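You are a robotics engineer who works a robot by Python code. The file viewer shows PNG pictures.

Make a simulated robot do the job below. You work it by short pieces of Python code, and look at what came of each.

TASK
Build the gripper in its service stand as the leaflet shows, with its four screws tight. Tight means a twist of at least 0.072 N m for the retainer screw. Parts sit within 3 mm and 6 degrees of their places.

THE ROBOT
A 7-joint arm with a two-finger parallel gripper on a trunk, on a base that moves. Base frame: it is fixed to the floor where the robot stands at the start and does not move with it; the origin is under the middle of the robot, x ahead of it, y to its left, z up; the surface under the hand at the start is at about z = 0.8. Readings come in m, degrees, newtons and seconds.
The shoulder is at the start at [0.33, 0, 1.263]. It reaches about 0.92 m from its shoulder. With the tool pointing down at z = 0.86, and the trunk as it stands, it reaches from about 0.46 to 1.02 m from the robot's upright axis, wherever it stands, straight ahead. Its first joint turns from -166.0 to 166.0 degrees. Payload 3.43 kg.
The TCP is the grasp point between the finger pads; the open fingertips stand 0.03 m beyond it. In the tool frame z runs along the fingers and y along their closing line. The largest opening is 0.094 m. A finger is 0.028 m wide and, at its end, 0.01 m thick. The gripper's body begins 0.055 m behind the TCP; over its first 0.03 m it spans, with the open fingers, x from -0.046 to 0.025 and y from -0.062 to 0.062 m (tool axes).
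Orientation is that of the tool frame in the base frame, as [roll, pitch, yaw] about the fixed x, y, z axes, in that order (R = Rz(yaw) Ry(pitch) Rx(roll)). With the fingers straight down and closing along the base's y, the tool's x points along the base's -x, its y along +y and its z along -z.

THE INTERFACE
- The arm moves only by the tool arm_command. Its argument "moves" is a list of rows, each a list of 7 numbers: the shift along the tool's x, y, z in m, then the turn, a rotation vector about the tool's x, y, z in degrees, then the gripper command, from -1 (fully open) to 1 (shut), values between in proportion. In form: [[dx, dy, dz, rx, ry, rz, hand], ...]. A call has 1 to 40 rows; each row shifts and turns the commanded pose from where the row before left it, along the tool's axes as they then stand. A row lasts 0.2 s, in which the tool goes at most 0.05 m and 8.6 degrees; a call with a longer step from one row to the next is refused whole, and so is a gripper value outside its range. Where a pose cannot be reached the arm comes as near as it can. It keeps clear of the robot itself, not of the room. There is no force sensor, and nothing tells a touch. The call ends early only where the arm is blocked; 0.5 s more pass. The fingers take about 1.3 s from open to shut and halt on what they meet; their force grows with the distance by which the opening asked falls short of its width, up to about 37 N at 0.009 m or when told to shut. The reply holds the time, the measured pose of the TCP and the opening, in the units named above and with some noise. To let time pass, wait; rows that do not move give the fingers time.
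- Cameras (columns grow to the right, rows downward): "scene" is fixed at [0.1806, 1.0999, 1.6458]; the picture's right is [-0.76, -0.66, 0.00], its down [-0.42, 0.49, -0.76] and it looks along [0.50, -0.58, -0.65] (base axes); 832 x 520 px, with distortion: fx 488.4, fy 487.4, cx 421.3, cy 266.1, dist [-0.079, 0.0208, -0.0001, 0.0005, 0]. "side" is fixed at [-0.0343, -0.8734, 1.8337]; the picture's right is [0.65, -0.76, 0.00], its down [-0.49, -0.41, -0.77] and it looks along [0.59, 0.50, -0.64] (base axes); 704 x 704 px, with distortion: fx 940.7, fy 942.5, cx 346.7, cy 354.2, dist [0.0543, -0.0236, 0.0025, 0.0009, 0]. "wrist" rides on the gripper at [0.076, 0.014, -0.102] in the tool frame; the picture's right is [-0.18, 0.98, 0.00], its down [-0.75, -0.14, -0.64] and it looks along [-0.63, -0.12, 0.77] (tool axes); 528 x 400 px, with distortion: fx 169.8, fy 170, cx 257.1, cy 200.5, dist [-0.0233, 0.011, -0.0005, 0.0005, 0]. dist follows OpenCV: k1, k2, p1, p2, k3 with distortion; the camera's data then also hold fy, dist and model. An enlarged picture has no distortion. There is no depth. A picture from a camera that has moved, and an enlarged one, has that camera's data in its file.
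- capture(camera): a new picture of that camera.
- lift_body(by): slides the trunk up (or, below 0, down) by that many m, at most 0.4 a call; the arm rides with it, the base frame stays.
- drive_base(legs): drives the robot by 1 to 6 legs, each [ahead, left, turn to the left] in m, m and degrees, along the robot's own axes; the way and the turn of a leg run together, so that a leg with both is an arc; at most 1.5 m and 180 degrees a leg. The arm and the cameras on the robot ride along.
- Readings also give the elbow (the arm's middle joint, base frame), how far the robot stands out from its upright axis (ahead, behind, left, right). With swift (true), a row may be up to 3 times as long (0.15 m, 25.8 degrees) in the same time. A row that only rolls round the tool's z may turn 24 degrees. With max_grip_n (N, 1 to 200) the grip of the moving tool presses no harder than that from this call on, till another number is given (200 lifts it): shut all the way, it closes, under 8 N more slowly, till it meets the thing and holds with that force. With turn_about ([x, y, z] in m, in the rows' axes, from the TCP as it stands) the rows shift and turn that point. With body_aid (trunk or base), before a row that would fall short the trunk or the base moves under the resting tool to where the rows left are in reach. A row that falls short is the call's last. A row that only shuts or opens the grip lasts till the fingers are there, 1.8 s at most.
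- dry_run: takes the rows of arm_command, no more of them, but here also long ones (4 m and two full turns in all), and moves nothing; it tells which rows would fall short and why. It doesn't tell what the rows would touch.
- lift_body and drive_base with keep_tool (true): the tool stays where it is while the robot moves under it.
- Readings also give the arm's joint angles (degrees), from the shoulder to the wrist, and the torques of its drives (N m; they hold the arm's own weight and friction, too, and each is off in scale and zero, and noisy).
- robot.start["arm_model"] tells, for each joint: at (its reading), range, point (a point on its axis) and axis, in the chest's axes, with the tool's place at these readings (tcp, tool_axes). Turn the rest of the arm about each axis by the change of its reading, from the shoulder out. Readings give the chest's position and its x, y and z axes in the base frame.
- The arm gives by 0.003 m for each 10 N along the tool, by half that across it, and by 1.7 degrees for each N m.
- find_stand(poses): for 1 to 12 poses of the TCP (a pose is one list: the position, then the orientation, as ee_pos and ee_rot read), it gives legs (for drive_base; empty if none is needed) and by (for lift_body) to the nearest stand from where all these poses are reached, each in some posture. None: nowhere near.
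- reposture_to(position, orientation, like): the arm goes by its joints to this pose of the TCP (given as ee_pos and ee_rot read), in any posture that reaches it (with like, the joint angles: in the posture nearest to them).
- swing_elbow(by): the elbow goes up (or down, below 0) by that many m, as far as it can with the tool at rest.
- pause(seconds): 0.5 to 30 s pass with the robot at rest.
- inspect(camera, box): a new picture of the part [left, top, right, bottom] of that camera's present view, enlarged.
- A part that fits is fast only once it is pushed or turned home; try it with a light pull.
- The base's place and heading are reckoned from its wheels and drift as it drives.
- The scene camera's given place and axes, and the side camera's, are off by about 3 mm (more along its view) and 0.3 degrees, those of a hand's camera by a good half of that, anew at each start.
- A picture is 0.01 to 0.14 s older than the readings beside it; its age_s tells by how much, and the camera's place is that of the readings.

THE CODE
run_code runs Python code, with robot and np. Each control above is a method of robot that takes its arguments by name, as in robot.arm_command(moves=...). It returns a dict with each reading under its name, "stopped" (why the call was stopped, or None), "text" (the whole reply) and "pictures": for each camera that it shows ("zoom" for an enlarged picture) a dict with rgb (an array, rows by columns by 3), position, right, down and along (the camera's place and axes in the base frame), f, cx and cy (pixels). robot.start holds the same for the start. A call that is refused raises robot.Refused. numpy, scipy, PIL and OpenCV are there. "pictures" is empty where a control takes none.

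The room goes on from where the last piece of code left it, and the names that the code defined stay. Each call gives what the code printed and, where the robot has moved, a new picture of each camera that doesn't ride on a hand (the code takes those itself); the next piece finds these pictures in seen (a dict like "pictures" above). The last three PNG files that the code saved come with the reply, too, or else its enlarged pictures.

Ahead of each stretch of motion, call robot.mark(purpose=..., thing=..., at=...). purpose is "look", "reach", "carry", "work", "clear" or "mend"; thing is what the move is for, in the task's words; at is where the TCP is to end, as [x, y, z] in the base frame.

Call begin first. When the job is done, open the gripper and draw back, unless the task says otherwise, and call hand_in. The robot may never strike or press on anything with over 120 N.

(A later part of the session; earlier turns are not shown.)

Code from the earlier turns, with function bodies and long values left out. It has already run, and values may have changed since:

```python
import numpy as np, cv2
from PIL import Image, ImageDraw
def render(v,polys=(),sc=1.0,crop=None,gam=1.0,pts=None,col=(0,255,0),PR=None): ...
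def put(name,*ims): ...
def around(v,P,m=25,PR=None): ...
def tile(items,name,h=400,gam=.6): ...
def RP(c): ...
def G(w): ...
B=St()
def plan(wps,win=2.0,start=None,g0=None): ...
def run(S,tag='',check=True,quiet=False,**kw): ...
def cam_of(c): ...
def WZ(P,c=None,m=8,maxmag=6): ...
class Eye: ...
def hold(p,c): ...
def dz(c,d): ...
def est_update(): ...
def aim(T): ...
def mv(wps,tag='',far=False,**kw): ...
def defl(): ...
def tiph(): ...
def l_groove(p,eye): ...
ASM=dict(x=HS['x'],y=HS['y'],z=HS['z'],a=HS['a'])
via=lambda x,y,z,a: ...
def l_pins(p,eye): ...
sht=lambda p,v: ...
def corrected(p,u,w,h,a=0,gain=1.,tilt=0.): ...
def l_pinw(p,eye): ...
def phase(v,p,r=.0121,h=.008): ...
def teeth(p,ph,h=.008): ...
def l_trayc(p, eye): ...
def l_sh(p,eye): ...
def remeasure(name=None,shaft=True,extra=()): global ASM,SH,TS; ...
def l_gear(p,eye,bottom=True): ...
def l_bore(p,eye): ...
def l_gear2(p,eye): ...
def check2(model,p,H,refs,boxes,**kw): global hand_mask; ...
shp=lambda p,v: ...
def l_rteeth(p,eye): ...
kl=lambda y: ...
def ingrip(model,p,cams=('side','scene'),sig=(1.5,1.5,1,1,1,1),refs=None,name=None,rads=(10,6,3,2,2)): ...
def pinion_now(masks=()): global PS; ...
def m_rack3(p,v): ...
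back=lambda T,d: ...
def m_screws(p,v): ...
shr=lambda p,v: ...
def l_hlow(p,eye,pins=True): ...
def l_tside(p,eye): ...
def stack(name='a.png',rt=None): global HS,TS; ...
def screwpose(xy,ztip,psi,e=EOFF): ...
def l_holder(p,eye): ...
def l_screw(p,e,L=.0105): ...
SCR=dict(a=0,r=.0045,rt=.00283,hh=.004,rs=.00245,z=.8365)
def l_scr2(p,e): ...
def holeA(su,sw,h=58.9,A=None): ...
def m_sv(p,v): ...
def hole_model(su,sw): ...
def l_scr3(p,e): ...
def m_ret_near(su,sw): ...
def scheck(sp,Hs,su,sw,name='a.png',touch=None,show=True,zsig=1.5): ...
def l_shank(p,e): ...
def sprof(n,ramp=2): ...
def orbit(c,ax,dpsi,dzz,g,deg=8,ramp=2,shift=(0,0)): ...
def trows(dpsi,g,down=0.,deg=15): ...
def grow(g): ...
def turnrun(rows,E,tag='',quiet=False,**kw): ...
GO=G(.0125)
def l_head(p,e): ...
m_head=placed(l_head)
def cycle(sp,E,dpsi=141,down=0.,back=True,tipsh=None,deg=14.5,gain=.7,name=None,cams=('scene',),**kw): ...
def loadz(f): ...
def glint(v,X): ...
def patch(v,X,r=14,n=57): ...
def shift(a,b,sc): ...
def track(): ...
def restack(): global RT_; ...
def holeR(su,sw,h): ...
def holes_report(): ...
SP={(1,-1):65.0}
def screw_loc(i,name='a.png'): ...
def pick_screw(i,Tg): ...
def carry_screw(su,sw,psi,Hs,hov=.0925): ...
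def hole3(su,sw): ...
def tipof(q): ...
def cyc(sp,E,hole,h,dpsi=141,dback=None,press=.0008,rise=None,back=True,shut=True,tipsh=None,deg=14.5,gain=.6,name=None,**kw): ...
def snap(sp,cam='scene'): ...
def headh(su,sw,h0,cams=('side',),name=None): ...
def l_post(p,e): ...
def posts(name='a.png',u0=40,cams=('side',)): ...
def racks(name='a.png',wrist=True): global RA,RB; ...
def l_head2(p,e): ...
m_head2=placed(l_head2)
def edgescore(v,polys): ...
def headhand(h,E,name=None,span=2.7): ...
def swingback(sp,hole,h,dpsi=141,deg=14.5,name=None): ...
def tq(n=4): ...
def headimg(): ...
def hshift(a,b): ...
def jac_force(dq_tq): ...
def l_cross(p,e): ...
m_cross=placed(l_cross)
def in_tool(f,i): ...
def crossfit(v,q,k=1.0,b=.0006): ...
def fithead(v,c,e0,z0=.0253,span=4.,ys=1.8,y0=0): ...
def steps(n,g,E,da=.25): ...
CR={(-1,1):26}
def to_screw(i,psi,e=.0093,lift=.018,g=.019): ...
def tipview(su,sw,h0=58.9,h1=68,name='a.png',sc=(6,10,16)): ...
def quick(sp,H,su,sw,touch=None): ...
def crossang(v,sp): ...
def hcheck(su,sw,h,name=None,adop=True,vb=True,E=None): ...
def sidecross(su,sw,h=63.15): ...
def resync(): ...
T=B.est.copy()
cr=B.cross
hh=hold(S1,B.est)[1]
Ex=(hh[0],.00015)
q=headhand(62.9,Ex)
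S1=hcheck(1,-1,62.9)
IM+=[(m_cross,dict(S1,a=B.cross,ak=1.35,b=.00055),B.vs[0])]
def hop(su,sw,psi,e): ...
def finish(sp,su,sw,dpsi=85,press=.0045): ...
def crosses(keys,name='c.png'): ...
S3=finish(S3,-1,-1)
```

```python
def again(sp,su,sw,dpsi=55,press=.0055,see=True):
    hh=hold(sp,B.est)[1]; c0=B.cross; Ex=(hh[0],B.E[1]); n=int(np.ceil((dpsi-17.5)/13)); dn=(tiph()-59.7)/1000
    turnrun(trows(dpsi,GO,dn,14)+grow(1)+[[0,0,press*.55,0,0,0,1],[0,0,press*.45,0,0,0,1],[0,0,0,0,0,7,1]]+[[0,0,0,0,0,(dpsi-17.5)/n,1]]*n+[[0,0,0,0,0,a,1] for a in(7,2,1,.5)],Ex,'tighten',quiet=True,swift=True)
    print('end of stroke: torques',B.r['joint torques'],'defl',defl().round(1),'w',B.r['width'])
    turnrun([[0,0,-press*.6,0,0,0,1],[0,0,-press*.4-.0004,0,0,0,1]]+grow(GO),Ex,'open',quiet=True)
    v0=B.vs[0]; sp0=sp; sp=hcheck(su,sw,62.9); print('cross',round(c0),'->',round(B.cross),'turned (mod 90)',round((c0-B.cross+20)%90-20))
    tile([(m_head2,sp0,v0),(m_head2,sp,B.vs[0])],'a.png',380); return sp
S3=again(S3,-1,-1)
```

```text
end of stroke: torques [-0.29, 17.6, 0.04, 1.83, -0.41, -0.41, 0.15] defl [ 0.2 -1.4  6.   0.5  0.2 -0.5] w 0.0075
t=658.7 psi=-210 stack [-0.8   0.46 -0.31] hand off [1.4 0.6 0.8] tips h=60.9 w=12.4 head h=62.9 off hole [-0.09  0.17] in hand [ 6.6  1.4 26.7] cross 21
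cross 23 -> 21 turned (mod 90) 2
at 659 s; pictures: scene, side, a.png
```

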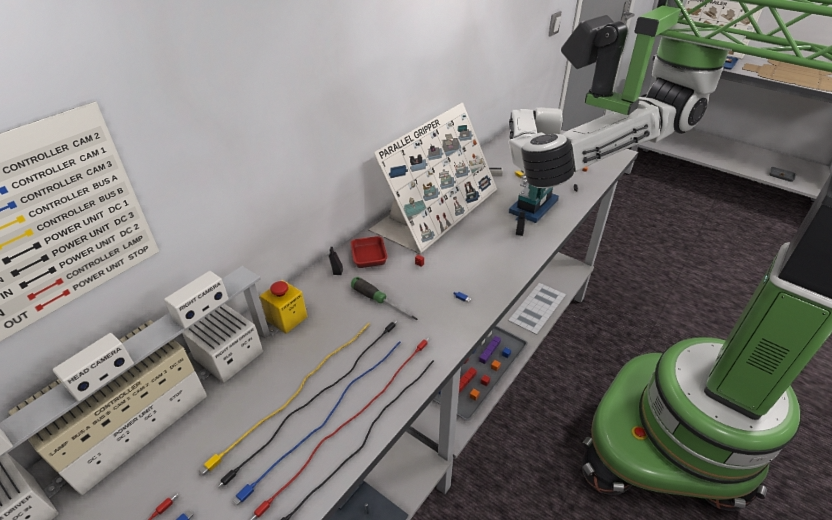

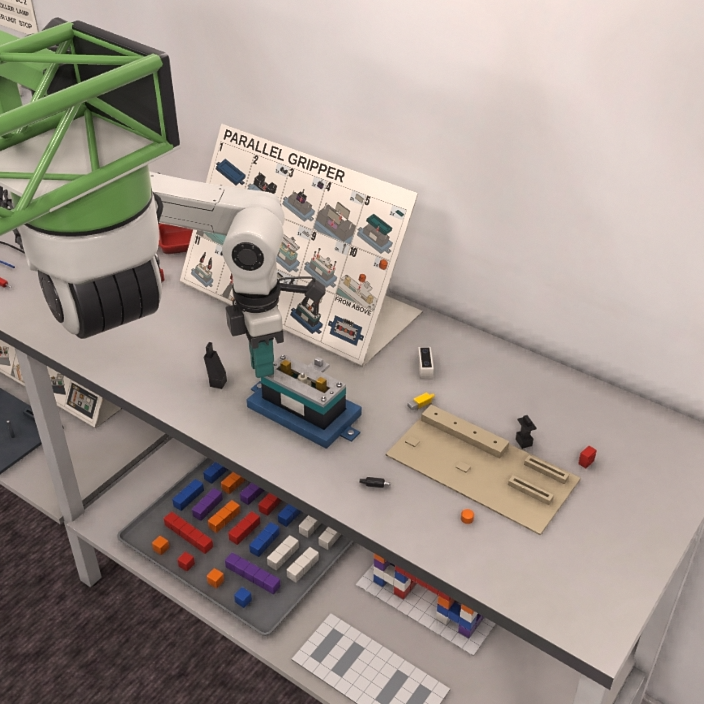

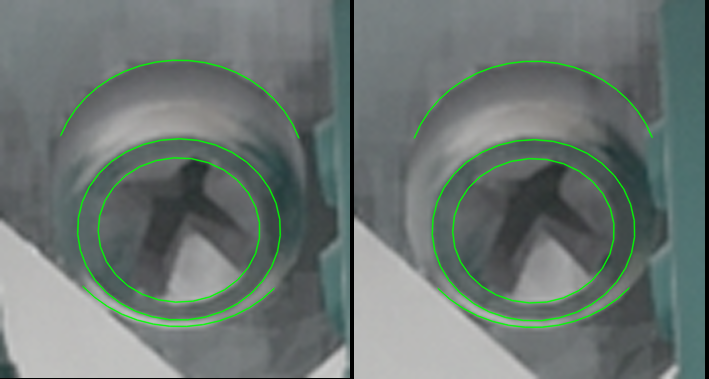

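```python
CR[(-1,-1)]=21; print(crosses([(-1,1),(1,-1)],'c.png'))
S2=hop(-1,1,-125,-.0075); S2=finish(S2,-1,1,dpsi=85,press=.0055)
```

```text
{(-1, 1): (20, 90), (1, -1): (7, 107)}
{(-1, 1): (20, 90), (1, -1): (7, 107)}
t=662.5 psi=-125 stack [-0.78  0.45 -0.37] hand off [-1.7 -1.4 -0.3] tips h=66.0 w=16.5 head h=62.9 off hole [0. 0.] in hand [-5.4  0.6 31.8] cross 0
t=663.6 psi=-125 stack [-0.77  0.44 -0.38] hand off [ 0.9  0.9 -0.6] tips h=59.3 w=16.5 head h=62.9 off hole [0. 0.] in hand [-8.2  0.1 25.1] cross 0
end of stroke: torques [0.39, 18.42, -2.1, 2.56, -1.0, 0.51, 0.32] defl [-0.5 -1.2  4.5  0.3  0.2  0.2] w 0.0077
t=667.9 psi=-210 stack [-0.66  0.19 -0.46] hand off [ 0.1  0.5 -0.3] tips h=59.4 w=13.0 head h=62.9 off hole [0. 0.] in hand [-8.2  0.8 25.2] cross 0
cross 0 -> 0 turned (mod 90) 0
at 668 s; pictures: scene, side, c.png
```

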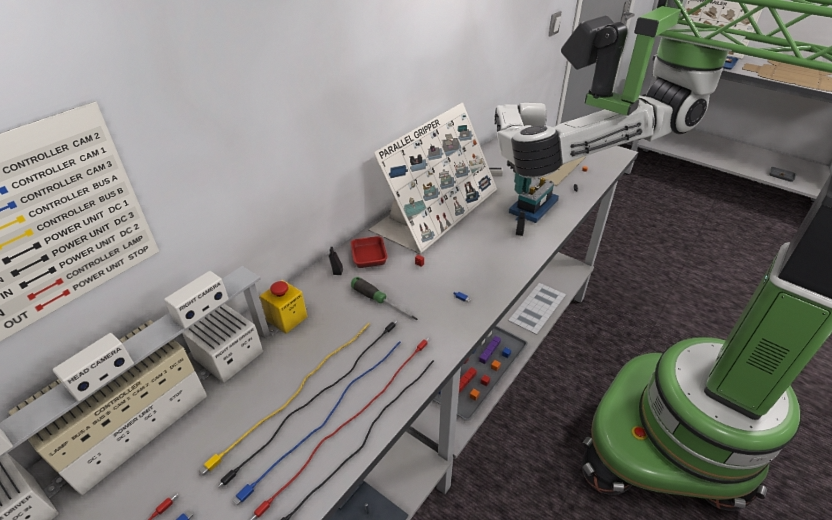

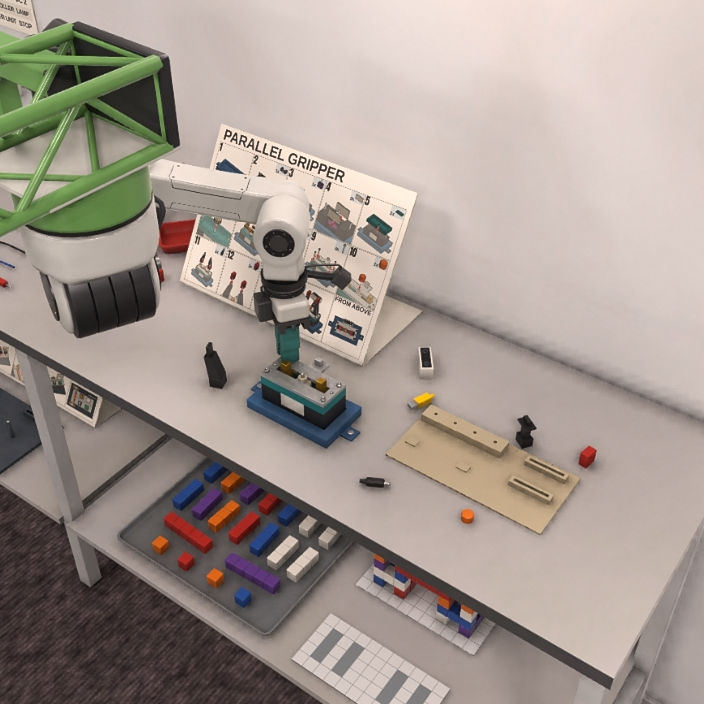

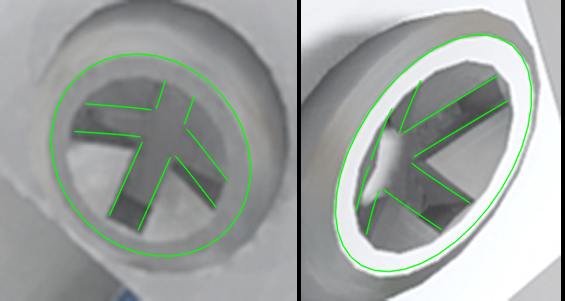

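```python
v=B.vs[0]; I0=render(v,m_head2(S2,v)[1:2],5,around(v,m_head2(S2,v),10),.6)
S4=hop(1,1,-130,-.0075); print(crosses([(-1,1),(-1,-1)],'c.png')); put('a.png',I0)
```

```text
t=671.4 psi=-130 stack [-0.7   0.23 -0.44] hand off [ 1.4 -1.3 -0.2] tips h=66.1 w=16.0 head h=62.9 off hole [0. 0.] in hand [-7.3 -1.9 31.9] cross 0
{(-1, 1): (16, 142), (-1, -1): (26, 117)}
{(-1, 1): (16, 142), (-1, -1): (26, 117)}
at 671 s; pictures: scene, side, c.png, a.png
```

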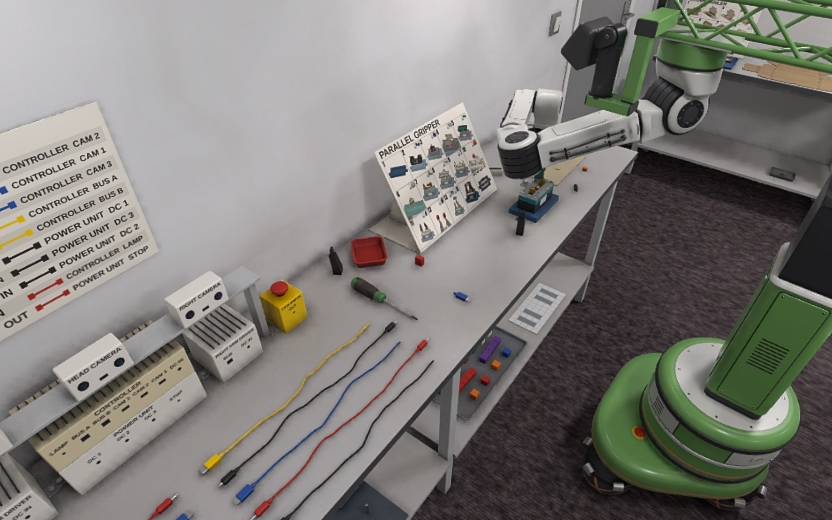

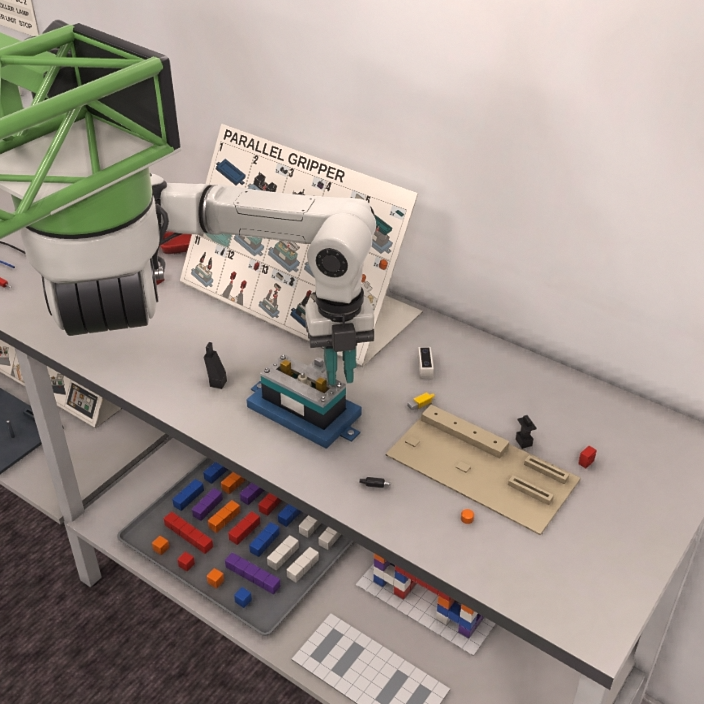

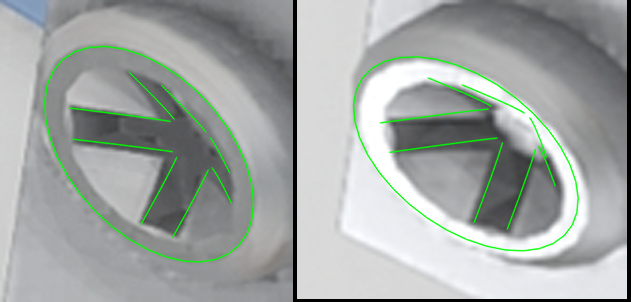

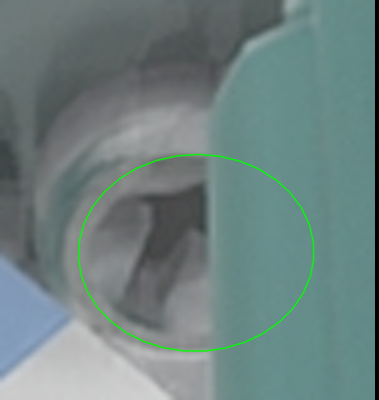

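```python
CR[(-1,1)]=16
S4=finish(S4,1,1,dpsi=85,press=.0055)
v=B.vs[0]; put('a.png',render(v,m_head2(S4,v)[1:2],5,around(v,m_head2(S4,v),10),.6))
vs=stack(None); vs=stack(None); restack(); racks('b.png',wrist=False)
```

```text
t=672.2 psi=-130 stack [-0.69  0.26 -0.43] hand off [-0.2  0.1  0.6] tips h=60.5 w=16.0 head h=62.9 off hole [0. 0.] in hand [-7.4 -0.1 26.3] cross 0
end of stroke: torques [0.33, 19.41, -4.47, 2.04, -0.62, 0.65, 0.15] defl [-1.4 -1.1  2.7  0.4 -0.  -0.1] w 0.0071
t=677.0 psi=-215 stack [-0.58  0.46 -0.3 ] hand off [-0.3  0.3  0.1] tips h=61.0 w=12.6 head h=62.9 off hole [0. 0.] in hand [-6.9 -0.  26.8] cross 0
cross 0 -> 0 turned (mod 90) 0
housing [-0.37  0.72 -0.   -0.18 -0.   -0.  ] tray [-0.44  0.5  38.22 -0.25  0.03  0.02]
housing [-0.55  0.79 -0.   -0.36 -0.   -0.  ] tray [-0.4   0.51 38.22 -0.3   0.03  0.02]
racks [-33.56   0.07  42.69  -0.01] [ 35.37   0.24  42.69 180.  ] tray [-0.4   0.51 -0.3 ]
at 677 s; pictures: scene, side, a.png, b.png
```

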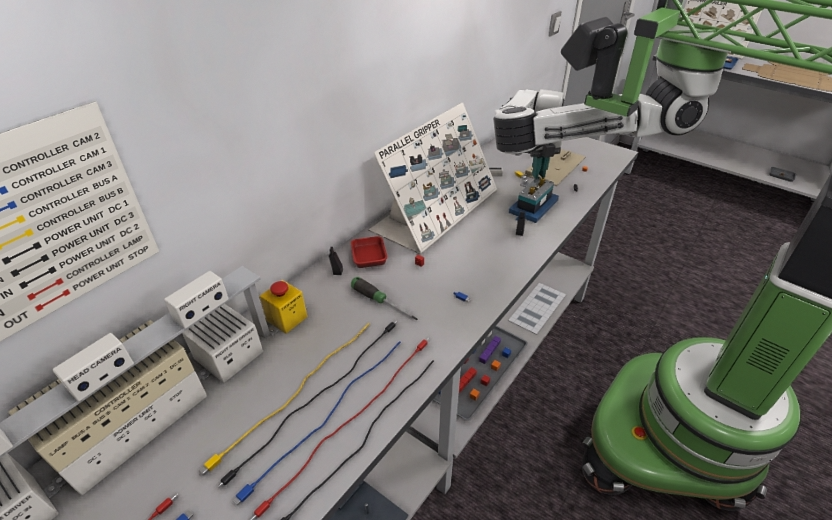

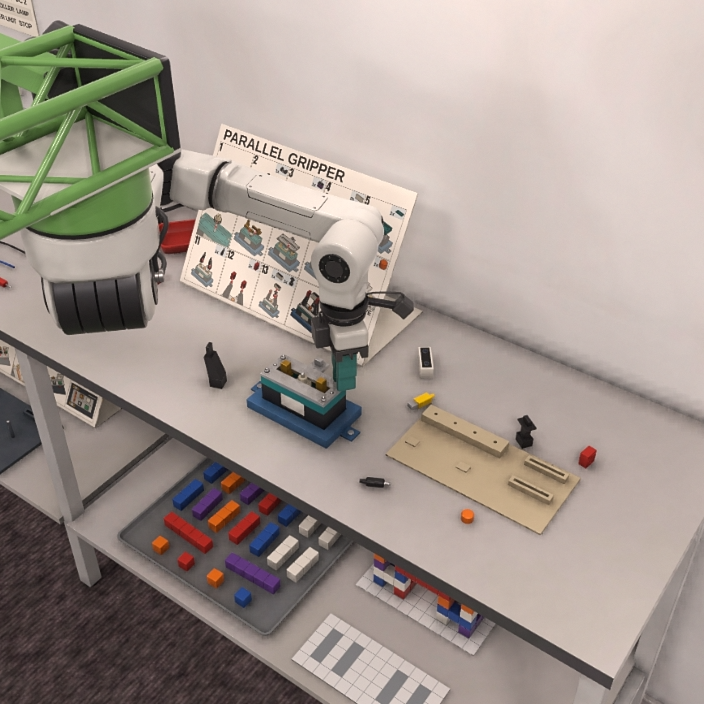

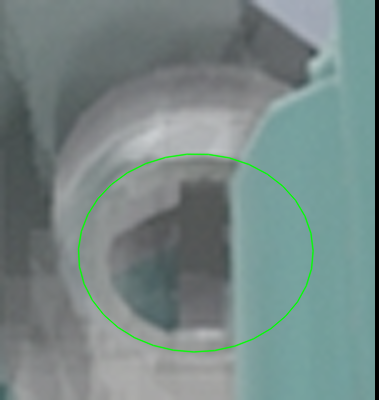

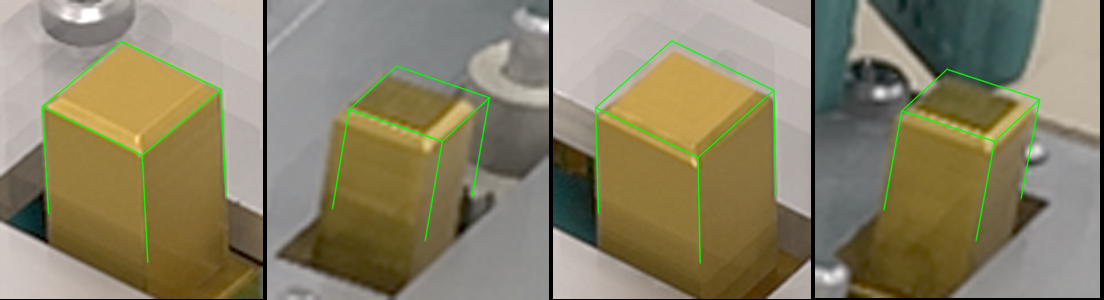

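```python
S4=again(S4,1,1,dpsi=50,press=.006)
```

```text
end of stroke: torques [-0.3, 18.21, -1.73, 1.89, 0.08, 0.8, 0.22] defl [ 1.   0.1  5.   0.4 -0.1  0.2] w 0.0074
t=681.9 psi=-215 stack [-0.6   0.47 -0.27] hand off [-0.1  0.  -0.3] tips h=59.8 w=12.3 head h=62.9 off hole [0. 0.] in hand [-6.8 -0.1 25.6] cross 0
cross 0 -> 0 turned (mod 90) 0
at 682 s; pictures: scene, side, a.png
```

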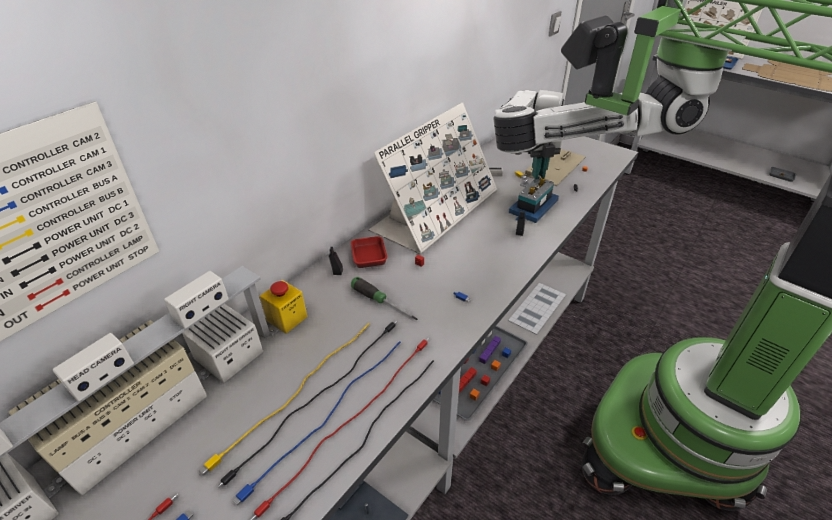

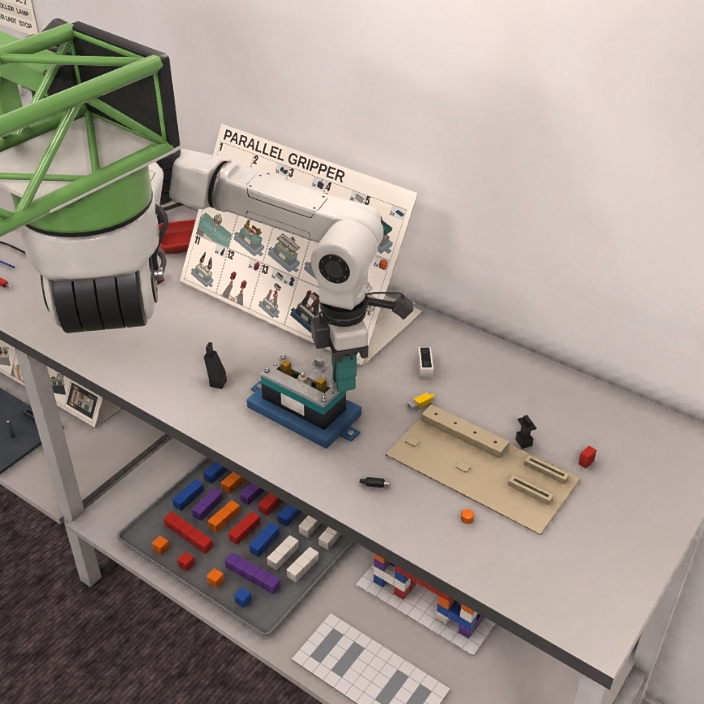

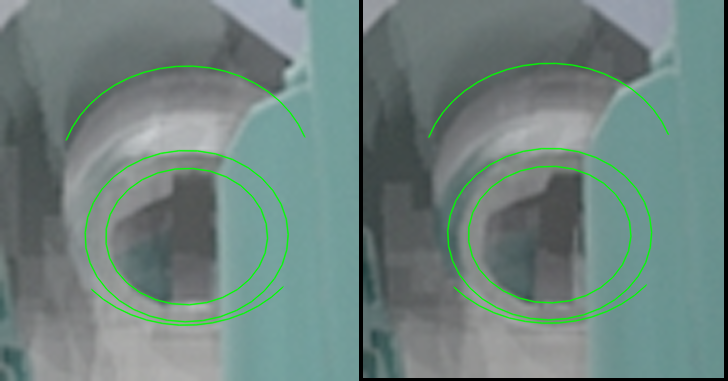

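```python
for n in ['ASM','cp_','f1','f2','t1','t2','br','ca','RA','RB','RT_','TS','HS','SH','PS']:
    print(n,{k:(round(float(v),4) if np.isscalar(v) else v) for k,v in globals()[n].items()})
print(B.cmd,B.est,B.err,B.g); print(B.r['text'])
import glob; print(sorted(glob.glob('*.png')))
r=robot.capture(camera='scene'); Image.fromarray(r['pictures']['scene']['rgb']).resize((1664,1040)).save('a.png')
r=robot.capture(camera='side'); Image.fromarray(r['pictures']['side']['rgb']).resize((1200,1200)).save('b.png')
```

```text
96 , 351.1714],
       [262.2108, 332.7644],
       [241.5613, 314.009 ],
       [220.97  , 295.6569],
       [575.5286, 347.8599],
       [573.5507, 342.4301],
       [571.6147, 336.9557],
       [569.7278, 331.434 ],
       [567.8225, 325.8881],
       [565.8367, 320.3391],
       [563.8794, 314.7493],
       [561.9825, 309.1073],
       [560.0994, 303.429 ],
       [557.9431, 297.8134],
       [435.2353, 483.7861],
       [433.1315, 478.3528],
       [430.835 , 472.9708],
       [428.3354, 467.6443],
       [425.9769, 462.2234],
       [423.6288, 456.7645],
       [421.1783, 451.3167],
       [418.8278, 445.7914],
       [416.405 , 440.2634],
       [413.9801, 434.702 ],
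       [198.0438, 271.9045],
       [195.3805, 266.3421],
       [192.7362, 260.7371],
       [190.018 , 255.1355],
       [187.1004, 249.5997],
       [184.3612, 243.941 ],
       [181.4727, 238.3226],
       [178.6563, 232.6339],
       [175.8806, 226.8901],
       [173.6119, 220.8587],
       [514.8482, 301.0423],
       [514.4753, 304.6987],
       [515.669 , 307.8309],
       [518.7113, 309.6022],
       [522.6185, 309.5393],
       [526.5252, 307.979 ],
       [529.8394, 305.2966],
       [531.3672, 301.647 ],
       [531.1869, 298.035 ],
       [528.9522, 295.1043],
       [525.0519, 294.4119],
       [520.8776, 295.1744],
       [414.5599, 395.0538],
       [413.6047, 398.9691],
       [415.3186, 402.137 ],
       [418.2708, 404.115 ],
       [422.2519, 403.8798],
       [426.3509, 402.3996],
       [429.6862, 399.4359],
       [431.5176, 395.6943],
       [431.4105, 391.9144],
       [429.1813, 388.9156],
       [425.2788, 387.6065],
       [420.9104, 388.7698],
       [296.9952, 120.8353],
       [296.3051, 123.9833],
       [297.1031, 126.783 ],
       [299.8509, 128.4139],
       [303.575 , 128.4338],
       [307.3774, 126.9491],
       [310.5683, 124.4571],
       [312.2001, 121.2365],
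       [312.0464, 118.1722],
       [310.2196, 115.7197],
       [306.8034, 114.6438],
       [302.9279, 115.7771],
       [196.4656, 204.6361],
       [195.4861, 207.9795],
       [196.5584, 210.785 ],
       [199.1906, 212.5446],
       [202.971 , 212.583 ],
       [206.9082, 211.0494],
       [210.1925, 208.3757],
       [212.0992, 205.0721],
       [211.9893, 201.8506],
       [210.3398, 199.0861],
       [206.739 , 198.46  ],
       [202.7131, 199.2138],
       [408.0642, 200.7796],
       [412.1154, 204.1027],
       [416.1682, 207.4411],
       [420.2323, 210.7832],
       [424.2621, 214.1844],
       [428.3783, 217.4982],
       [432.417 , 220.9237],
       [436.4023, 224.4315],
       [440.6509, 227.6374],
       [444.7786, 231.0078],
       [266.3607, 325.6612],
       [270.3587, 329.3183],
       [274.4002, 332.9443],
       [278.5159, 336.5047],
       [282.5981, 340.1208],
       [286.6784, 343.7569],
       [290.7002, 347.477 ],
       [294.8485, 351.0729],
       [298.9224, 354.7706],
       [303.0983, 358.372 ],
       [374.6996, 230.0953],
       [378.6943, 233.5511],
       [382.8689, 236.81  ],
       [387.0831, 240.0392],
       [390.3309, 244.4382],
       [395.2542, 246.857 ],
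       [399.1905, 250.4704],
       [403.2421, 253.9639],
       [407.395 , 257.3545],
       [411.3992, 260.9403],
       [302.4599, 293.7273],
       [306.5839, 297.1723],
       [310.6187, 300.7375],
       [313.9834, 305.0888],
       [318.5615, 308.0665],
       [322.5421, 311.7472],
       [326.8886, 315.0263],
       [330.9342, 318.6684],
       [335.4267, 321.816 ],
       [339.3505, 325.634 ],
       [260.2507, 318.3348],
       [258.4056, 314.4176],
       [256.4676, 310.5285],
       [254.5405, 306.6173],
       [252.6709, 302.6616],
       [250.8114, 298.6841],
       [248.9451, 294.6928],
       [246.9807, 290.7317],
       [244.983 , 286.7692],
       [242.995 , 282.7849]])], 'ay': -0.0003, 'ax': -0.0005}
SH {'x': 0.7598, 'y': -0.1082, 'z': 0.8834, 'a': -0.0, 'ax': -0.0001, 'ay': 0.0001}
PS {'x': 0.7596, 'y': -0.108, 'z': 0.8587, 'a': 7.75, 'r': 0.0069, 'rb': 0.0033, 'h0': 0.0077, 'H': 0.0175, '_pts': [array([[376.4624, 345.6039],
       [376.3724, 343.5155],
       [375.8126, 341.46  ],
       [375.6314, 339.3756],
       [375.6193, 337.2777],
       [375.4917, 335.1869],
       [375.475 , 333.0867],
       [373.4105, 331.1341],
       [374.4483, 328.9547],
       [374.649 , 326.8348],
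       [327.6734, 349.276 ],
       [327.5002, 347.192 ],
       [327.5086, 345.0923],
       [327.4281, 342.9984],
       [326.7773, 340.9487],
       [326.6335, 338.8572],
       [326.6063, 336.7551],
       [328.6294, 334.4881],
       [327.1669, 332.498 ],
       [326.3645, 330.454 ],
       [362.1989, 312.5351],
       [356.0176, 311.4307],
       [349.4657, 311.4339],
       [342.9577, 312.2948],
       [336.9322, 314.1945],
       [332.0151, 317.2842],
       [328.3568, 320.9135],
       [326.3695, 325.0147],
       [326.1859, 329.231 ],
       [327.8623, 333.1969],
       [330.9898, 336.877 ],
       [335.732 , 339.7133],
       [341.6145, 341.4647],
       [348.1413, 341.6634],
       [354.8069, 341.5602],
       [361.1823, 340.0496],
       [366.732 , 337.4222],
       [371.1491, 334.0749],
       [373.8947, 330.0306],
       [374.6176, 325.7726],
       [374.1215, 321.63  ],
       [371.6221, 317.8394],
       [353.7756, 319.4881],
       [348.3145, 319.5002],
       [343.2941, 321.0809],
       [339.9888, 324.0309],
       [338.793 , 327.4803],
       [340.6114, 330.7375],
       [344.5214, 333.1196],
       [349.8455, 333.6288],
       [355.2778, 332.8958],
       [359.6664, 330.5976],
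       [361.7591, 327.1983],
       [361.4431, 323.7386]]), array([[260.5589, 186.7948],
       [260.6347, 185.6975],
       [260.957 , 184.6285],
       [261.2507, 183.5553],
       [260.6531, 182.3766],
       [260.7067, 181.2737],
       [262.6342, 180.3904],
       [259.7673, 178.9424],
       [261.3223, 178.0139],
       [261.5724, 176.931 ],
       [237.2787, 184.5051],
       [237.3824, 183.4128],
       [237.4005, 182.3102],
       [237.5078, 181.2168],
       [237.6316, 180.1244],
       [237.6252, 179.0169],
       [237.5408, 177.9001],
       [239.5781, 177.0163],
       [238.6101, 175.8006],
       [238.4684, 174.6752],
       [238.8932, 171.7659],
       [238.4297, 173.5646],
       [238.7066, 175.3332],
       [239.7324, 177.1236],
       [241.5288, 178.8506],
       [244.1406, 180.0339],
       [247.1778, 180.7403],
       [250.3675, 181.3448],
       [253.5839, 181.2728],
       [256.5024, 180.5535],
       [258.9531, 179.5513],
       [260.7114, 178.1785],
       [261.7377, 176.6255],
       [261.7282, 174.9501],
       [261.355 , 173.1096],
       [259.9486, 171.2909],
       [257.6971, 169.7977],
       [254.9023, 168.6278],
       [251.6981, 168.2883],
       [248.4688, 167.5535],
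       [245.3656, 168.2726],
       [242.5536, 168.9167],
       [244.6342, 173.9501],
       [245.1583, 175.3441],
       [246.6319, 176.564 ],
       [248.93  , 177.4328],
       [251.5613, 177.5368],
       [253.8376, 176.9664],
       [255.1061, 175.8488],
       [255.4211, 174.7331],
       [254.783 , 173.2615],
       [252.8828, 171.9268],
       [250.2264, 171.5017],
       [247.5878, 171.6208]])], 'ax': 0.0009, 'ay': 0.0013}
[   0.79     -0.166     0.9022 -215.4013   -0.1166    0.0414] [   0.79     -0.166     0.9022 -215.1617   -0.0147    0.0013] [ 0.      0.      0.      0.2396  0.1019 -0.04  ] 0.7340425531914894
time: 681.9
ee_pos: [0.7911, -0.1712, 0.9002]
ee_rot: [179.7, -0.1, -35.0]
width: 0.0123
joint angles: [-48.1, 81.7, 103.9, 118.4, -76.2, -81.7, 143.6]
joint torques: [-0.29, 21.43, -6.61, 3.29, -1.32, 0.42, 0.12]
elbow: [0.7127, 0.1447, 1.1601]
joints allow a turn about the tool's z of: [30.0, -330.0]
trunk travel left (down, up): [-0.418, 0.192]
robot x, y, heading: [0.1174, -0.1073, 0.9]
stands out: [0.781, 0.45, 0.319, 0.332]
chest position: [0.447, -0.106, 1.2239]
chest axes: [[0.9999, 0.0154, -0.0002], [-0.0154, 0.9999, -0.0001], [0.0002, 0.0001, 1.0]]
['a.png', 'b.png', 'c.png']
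at 682 s; pictures: a.png, b.png
```

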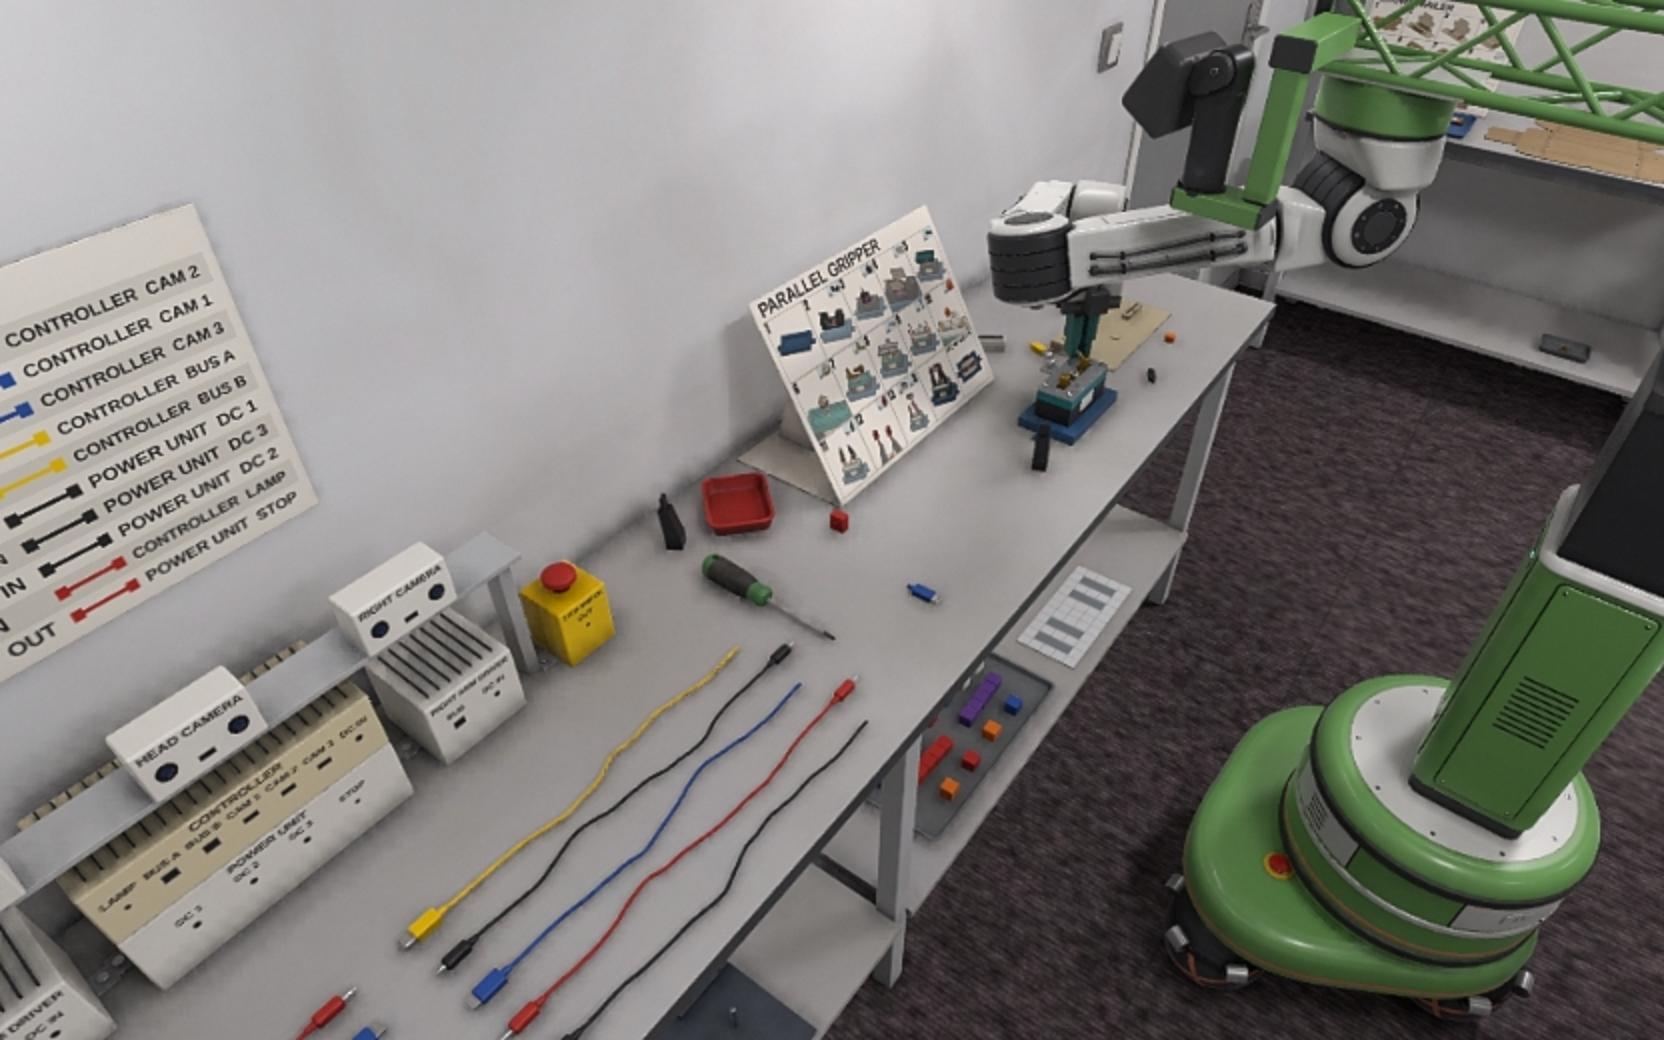

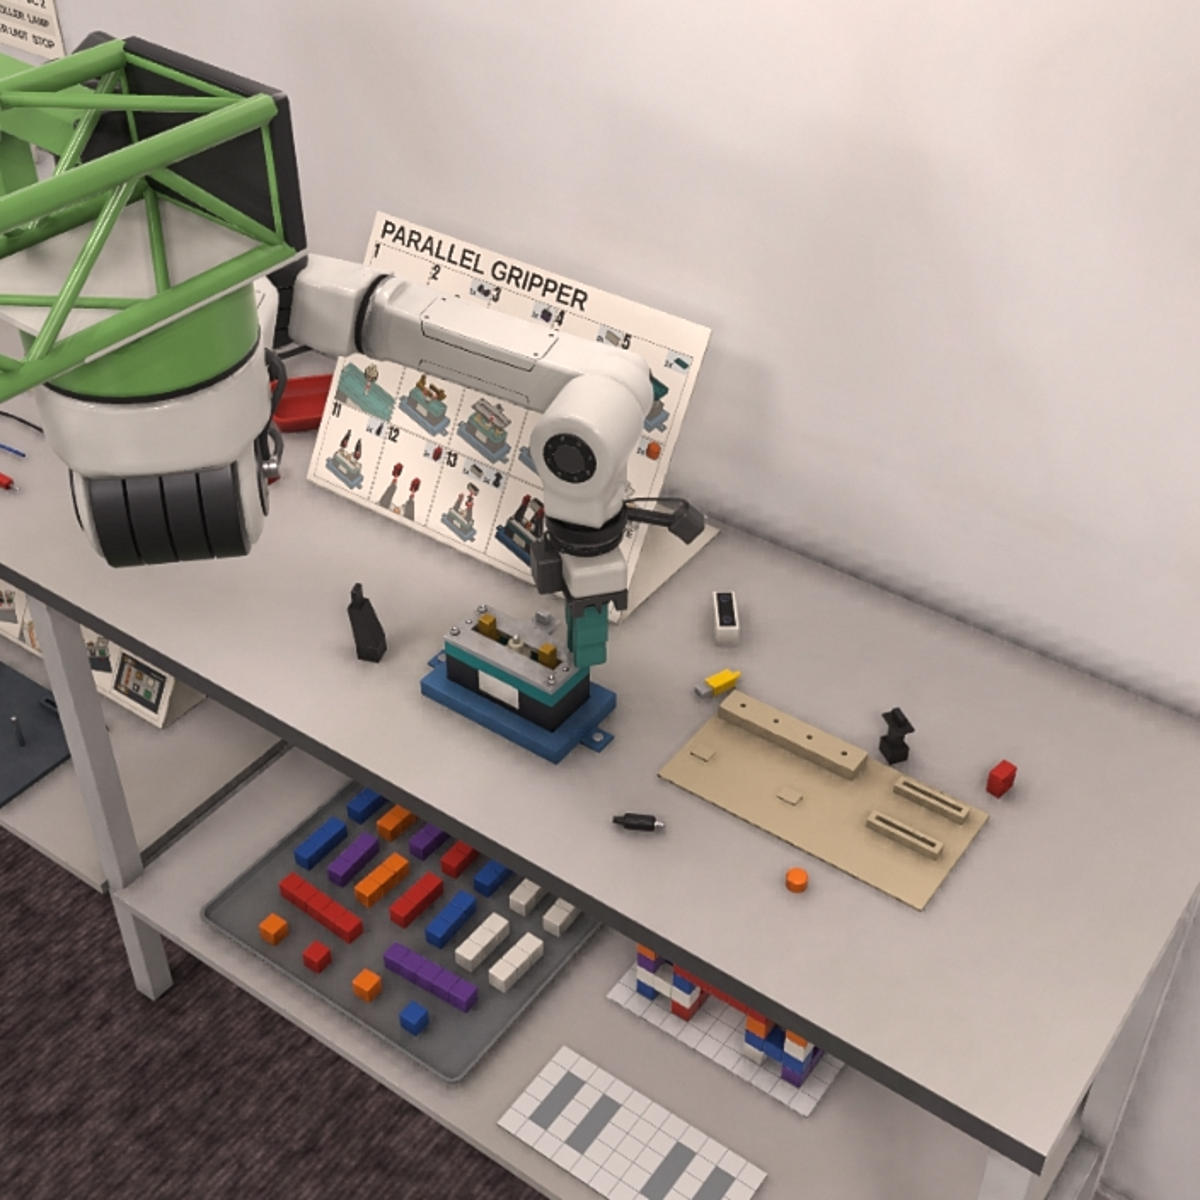

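```python
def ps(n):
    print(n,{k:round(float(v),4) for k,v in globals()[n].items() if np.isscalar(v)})
for n in ['ASM','cp_','f1','f2','t1','t2','br','ca','RA','RB','RT_','TS','HS','SH']: ps(n)
z=robot.inspect(camera='scene',box=[395,150,505,255])['pictures']['zoom']; Image.fromarray(z['rgb']).resize((1664,1040),Image.BICUBIC).save('a.png')
z=robot.inspect(camera='side',box=[175,200,345,370])['pictures']['zoom']; Image.fromarray(z['rgb']).resize((1400,1400),Image.BICUBIC).save('b.png')
```

```text
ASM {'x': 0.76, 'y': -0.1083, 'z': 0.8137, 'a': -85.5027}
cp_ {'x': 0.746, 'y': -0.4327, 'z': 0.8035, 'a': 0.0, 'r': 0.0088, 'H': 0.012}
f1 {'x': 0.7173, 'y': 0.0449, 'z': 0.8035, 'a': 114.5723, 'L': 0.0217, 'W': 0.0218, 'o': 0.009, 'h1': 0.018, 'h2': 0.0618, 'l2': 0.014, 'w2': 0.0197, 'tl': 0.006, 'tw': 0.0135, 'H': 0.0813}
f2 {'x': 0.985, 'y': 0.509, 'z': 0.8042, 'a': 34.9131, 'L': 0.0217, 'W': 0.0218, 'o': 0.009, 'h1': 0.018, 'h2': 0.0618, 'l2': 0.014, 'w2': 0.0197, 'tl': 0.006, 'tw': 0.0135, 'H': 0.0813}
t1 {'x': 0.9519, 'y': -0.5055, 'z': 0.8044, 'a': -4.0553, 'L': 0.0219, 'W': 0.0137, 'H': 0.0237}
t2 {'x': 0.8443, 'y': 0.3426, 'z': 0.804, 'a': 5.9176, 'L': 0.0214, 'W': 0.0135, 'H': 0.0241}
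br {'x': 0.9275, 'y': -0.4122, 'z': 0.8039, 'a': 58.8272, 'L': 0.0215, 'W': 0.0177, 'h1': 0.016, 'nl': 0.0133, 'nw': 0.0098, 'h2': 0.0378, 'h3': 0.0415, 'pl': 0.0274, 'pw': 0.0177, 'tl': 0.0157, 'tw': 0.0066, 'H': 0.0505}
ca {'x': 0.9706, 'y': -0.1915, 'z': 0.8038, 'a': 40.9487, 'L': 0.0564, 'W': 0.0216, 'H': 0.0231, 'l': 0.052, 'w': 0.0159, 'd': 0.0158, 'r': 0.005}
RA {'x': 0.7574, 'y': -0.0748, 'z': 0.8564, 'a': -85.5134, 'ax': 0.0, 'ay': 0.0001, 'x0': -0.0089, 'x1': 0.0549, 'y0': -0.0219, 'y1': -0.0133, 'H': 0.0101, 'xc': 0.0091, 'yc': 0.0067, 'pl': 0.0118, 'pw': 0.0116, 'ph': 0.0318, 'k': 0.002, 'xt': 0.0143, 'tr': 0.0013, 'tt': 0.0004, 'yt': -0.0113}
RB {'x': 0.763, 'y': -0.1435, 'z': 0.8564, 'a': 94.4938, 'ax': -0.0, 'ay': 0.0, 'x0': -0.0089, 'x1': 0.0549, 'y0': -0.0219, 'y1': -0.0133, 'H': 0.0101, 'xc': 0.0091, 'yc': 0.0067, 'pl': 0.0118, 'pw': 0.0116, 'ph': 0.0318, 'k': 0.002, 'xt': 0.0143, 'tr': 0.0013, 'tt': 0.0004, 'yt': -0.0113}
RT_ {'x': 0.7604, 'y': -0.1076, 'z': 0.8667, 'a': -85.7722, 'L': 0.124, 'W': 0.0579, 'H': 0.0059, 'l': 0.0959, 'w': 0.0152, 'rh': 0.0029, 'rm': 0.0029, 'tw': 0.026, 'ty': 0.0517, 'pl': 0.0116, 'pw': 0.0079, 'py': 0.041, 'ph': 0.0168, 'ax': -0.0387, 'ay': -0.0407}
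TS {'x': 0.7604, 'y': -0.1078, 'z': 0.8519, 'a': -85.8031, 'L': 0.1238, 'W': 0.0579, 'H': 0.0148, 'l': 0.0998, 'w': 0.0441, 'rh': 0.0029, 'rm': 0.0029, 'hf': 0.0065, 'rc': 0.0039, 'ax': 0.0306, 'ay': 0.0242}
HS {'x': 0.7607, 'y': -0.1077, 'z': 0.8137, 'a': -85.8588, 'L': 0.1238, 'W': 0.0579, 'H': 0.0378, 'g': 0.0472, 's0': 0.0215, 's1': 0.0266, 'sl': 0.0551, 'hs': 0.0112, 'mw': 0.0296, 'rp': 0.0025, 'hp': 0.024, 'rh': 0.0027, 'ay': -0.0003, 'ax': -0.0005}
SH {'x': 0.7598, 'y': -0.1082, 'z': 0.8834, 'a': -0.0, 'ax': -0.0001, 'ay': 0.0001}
at 682 s; pictures: a.png, b.png
```

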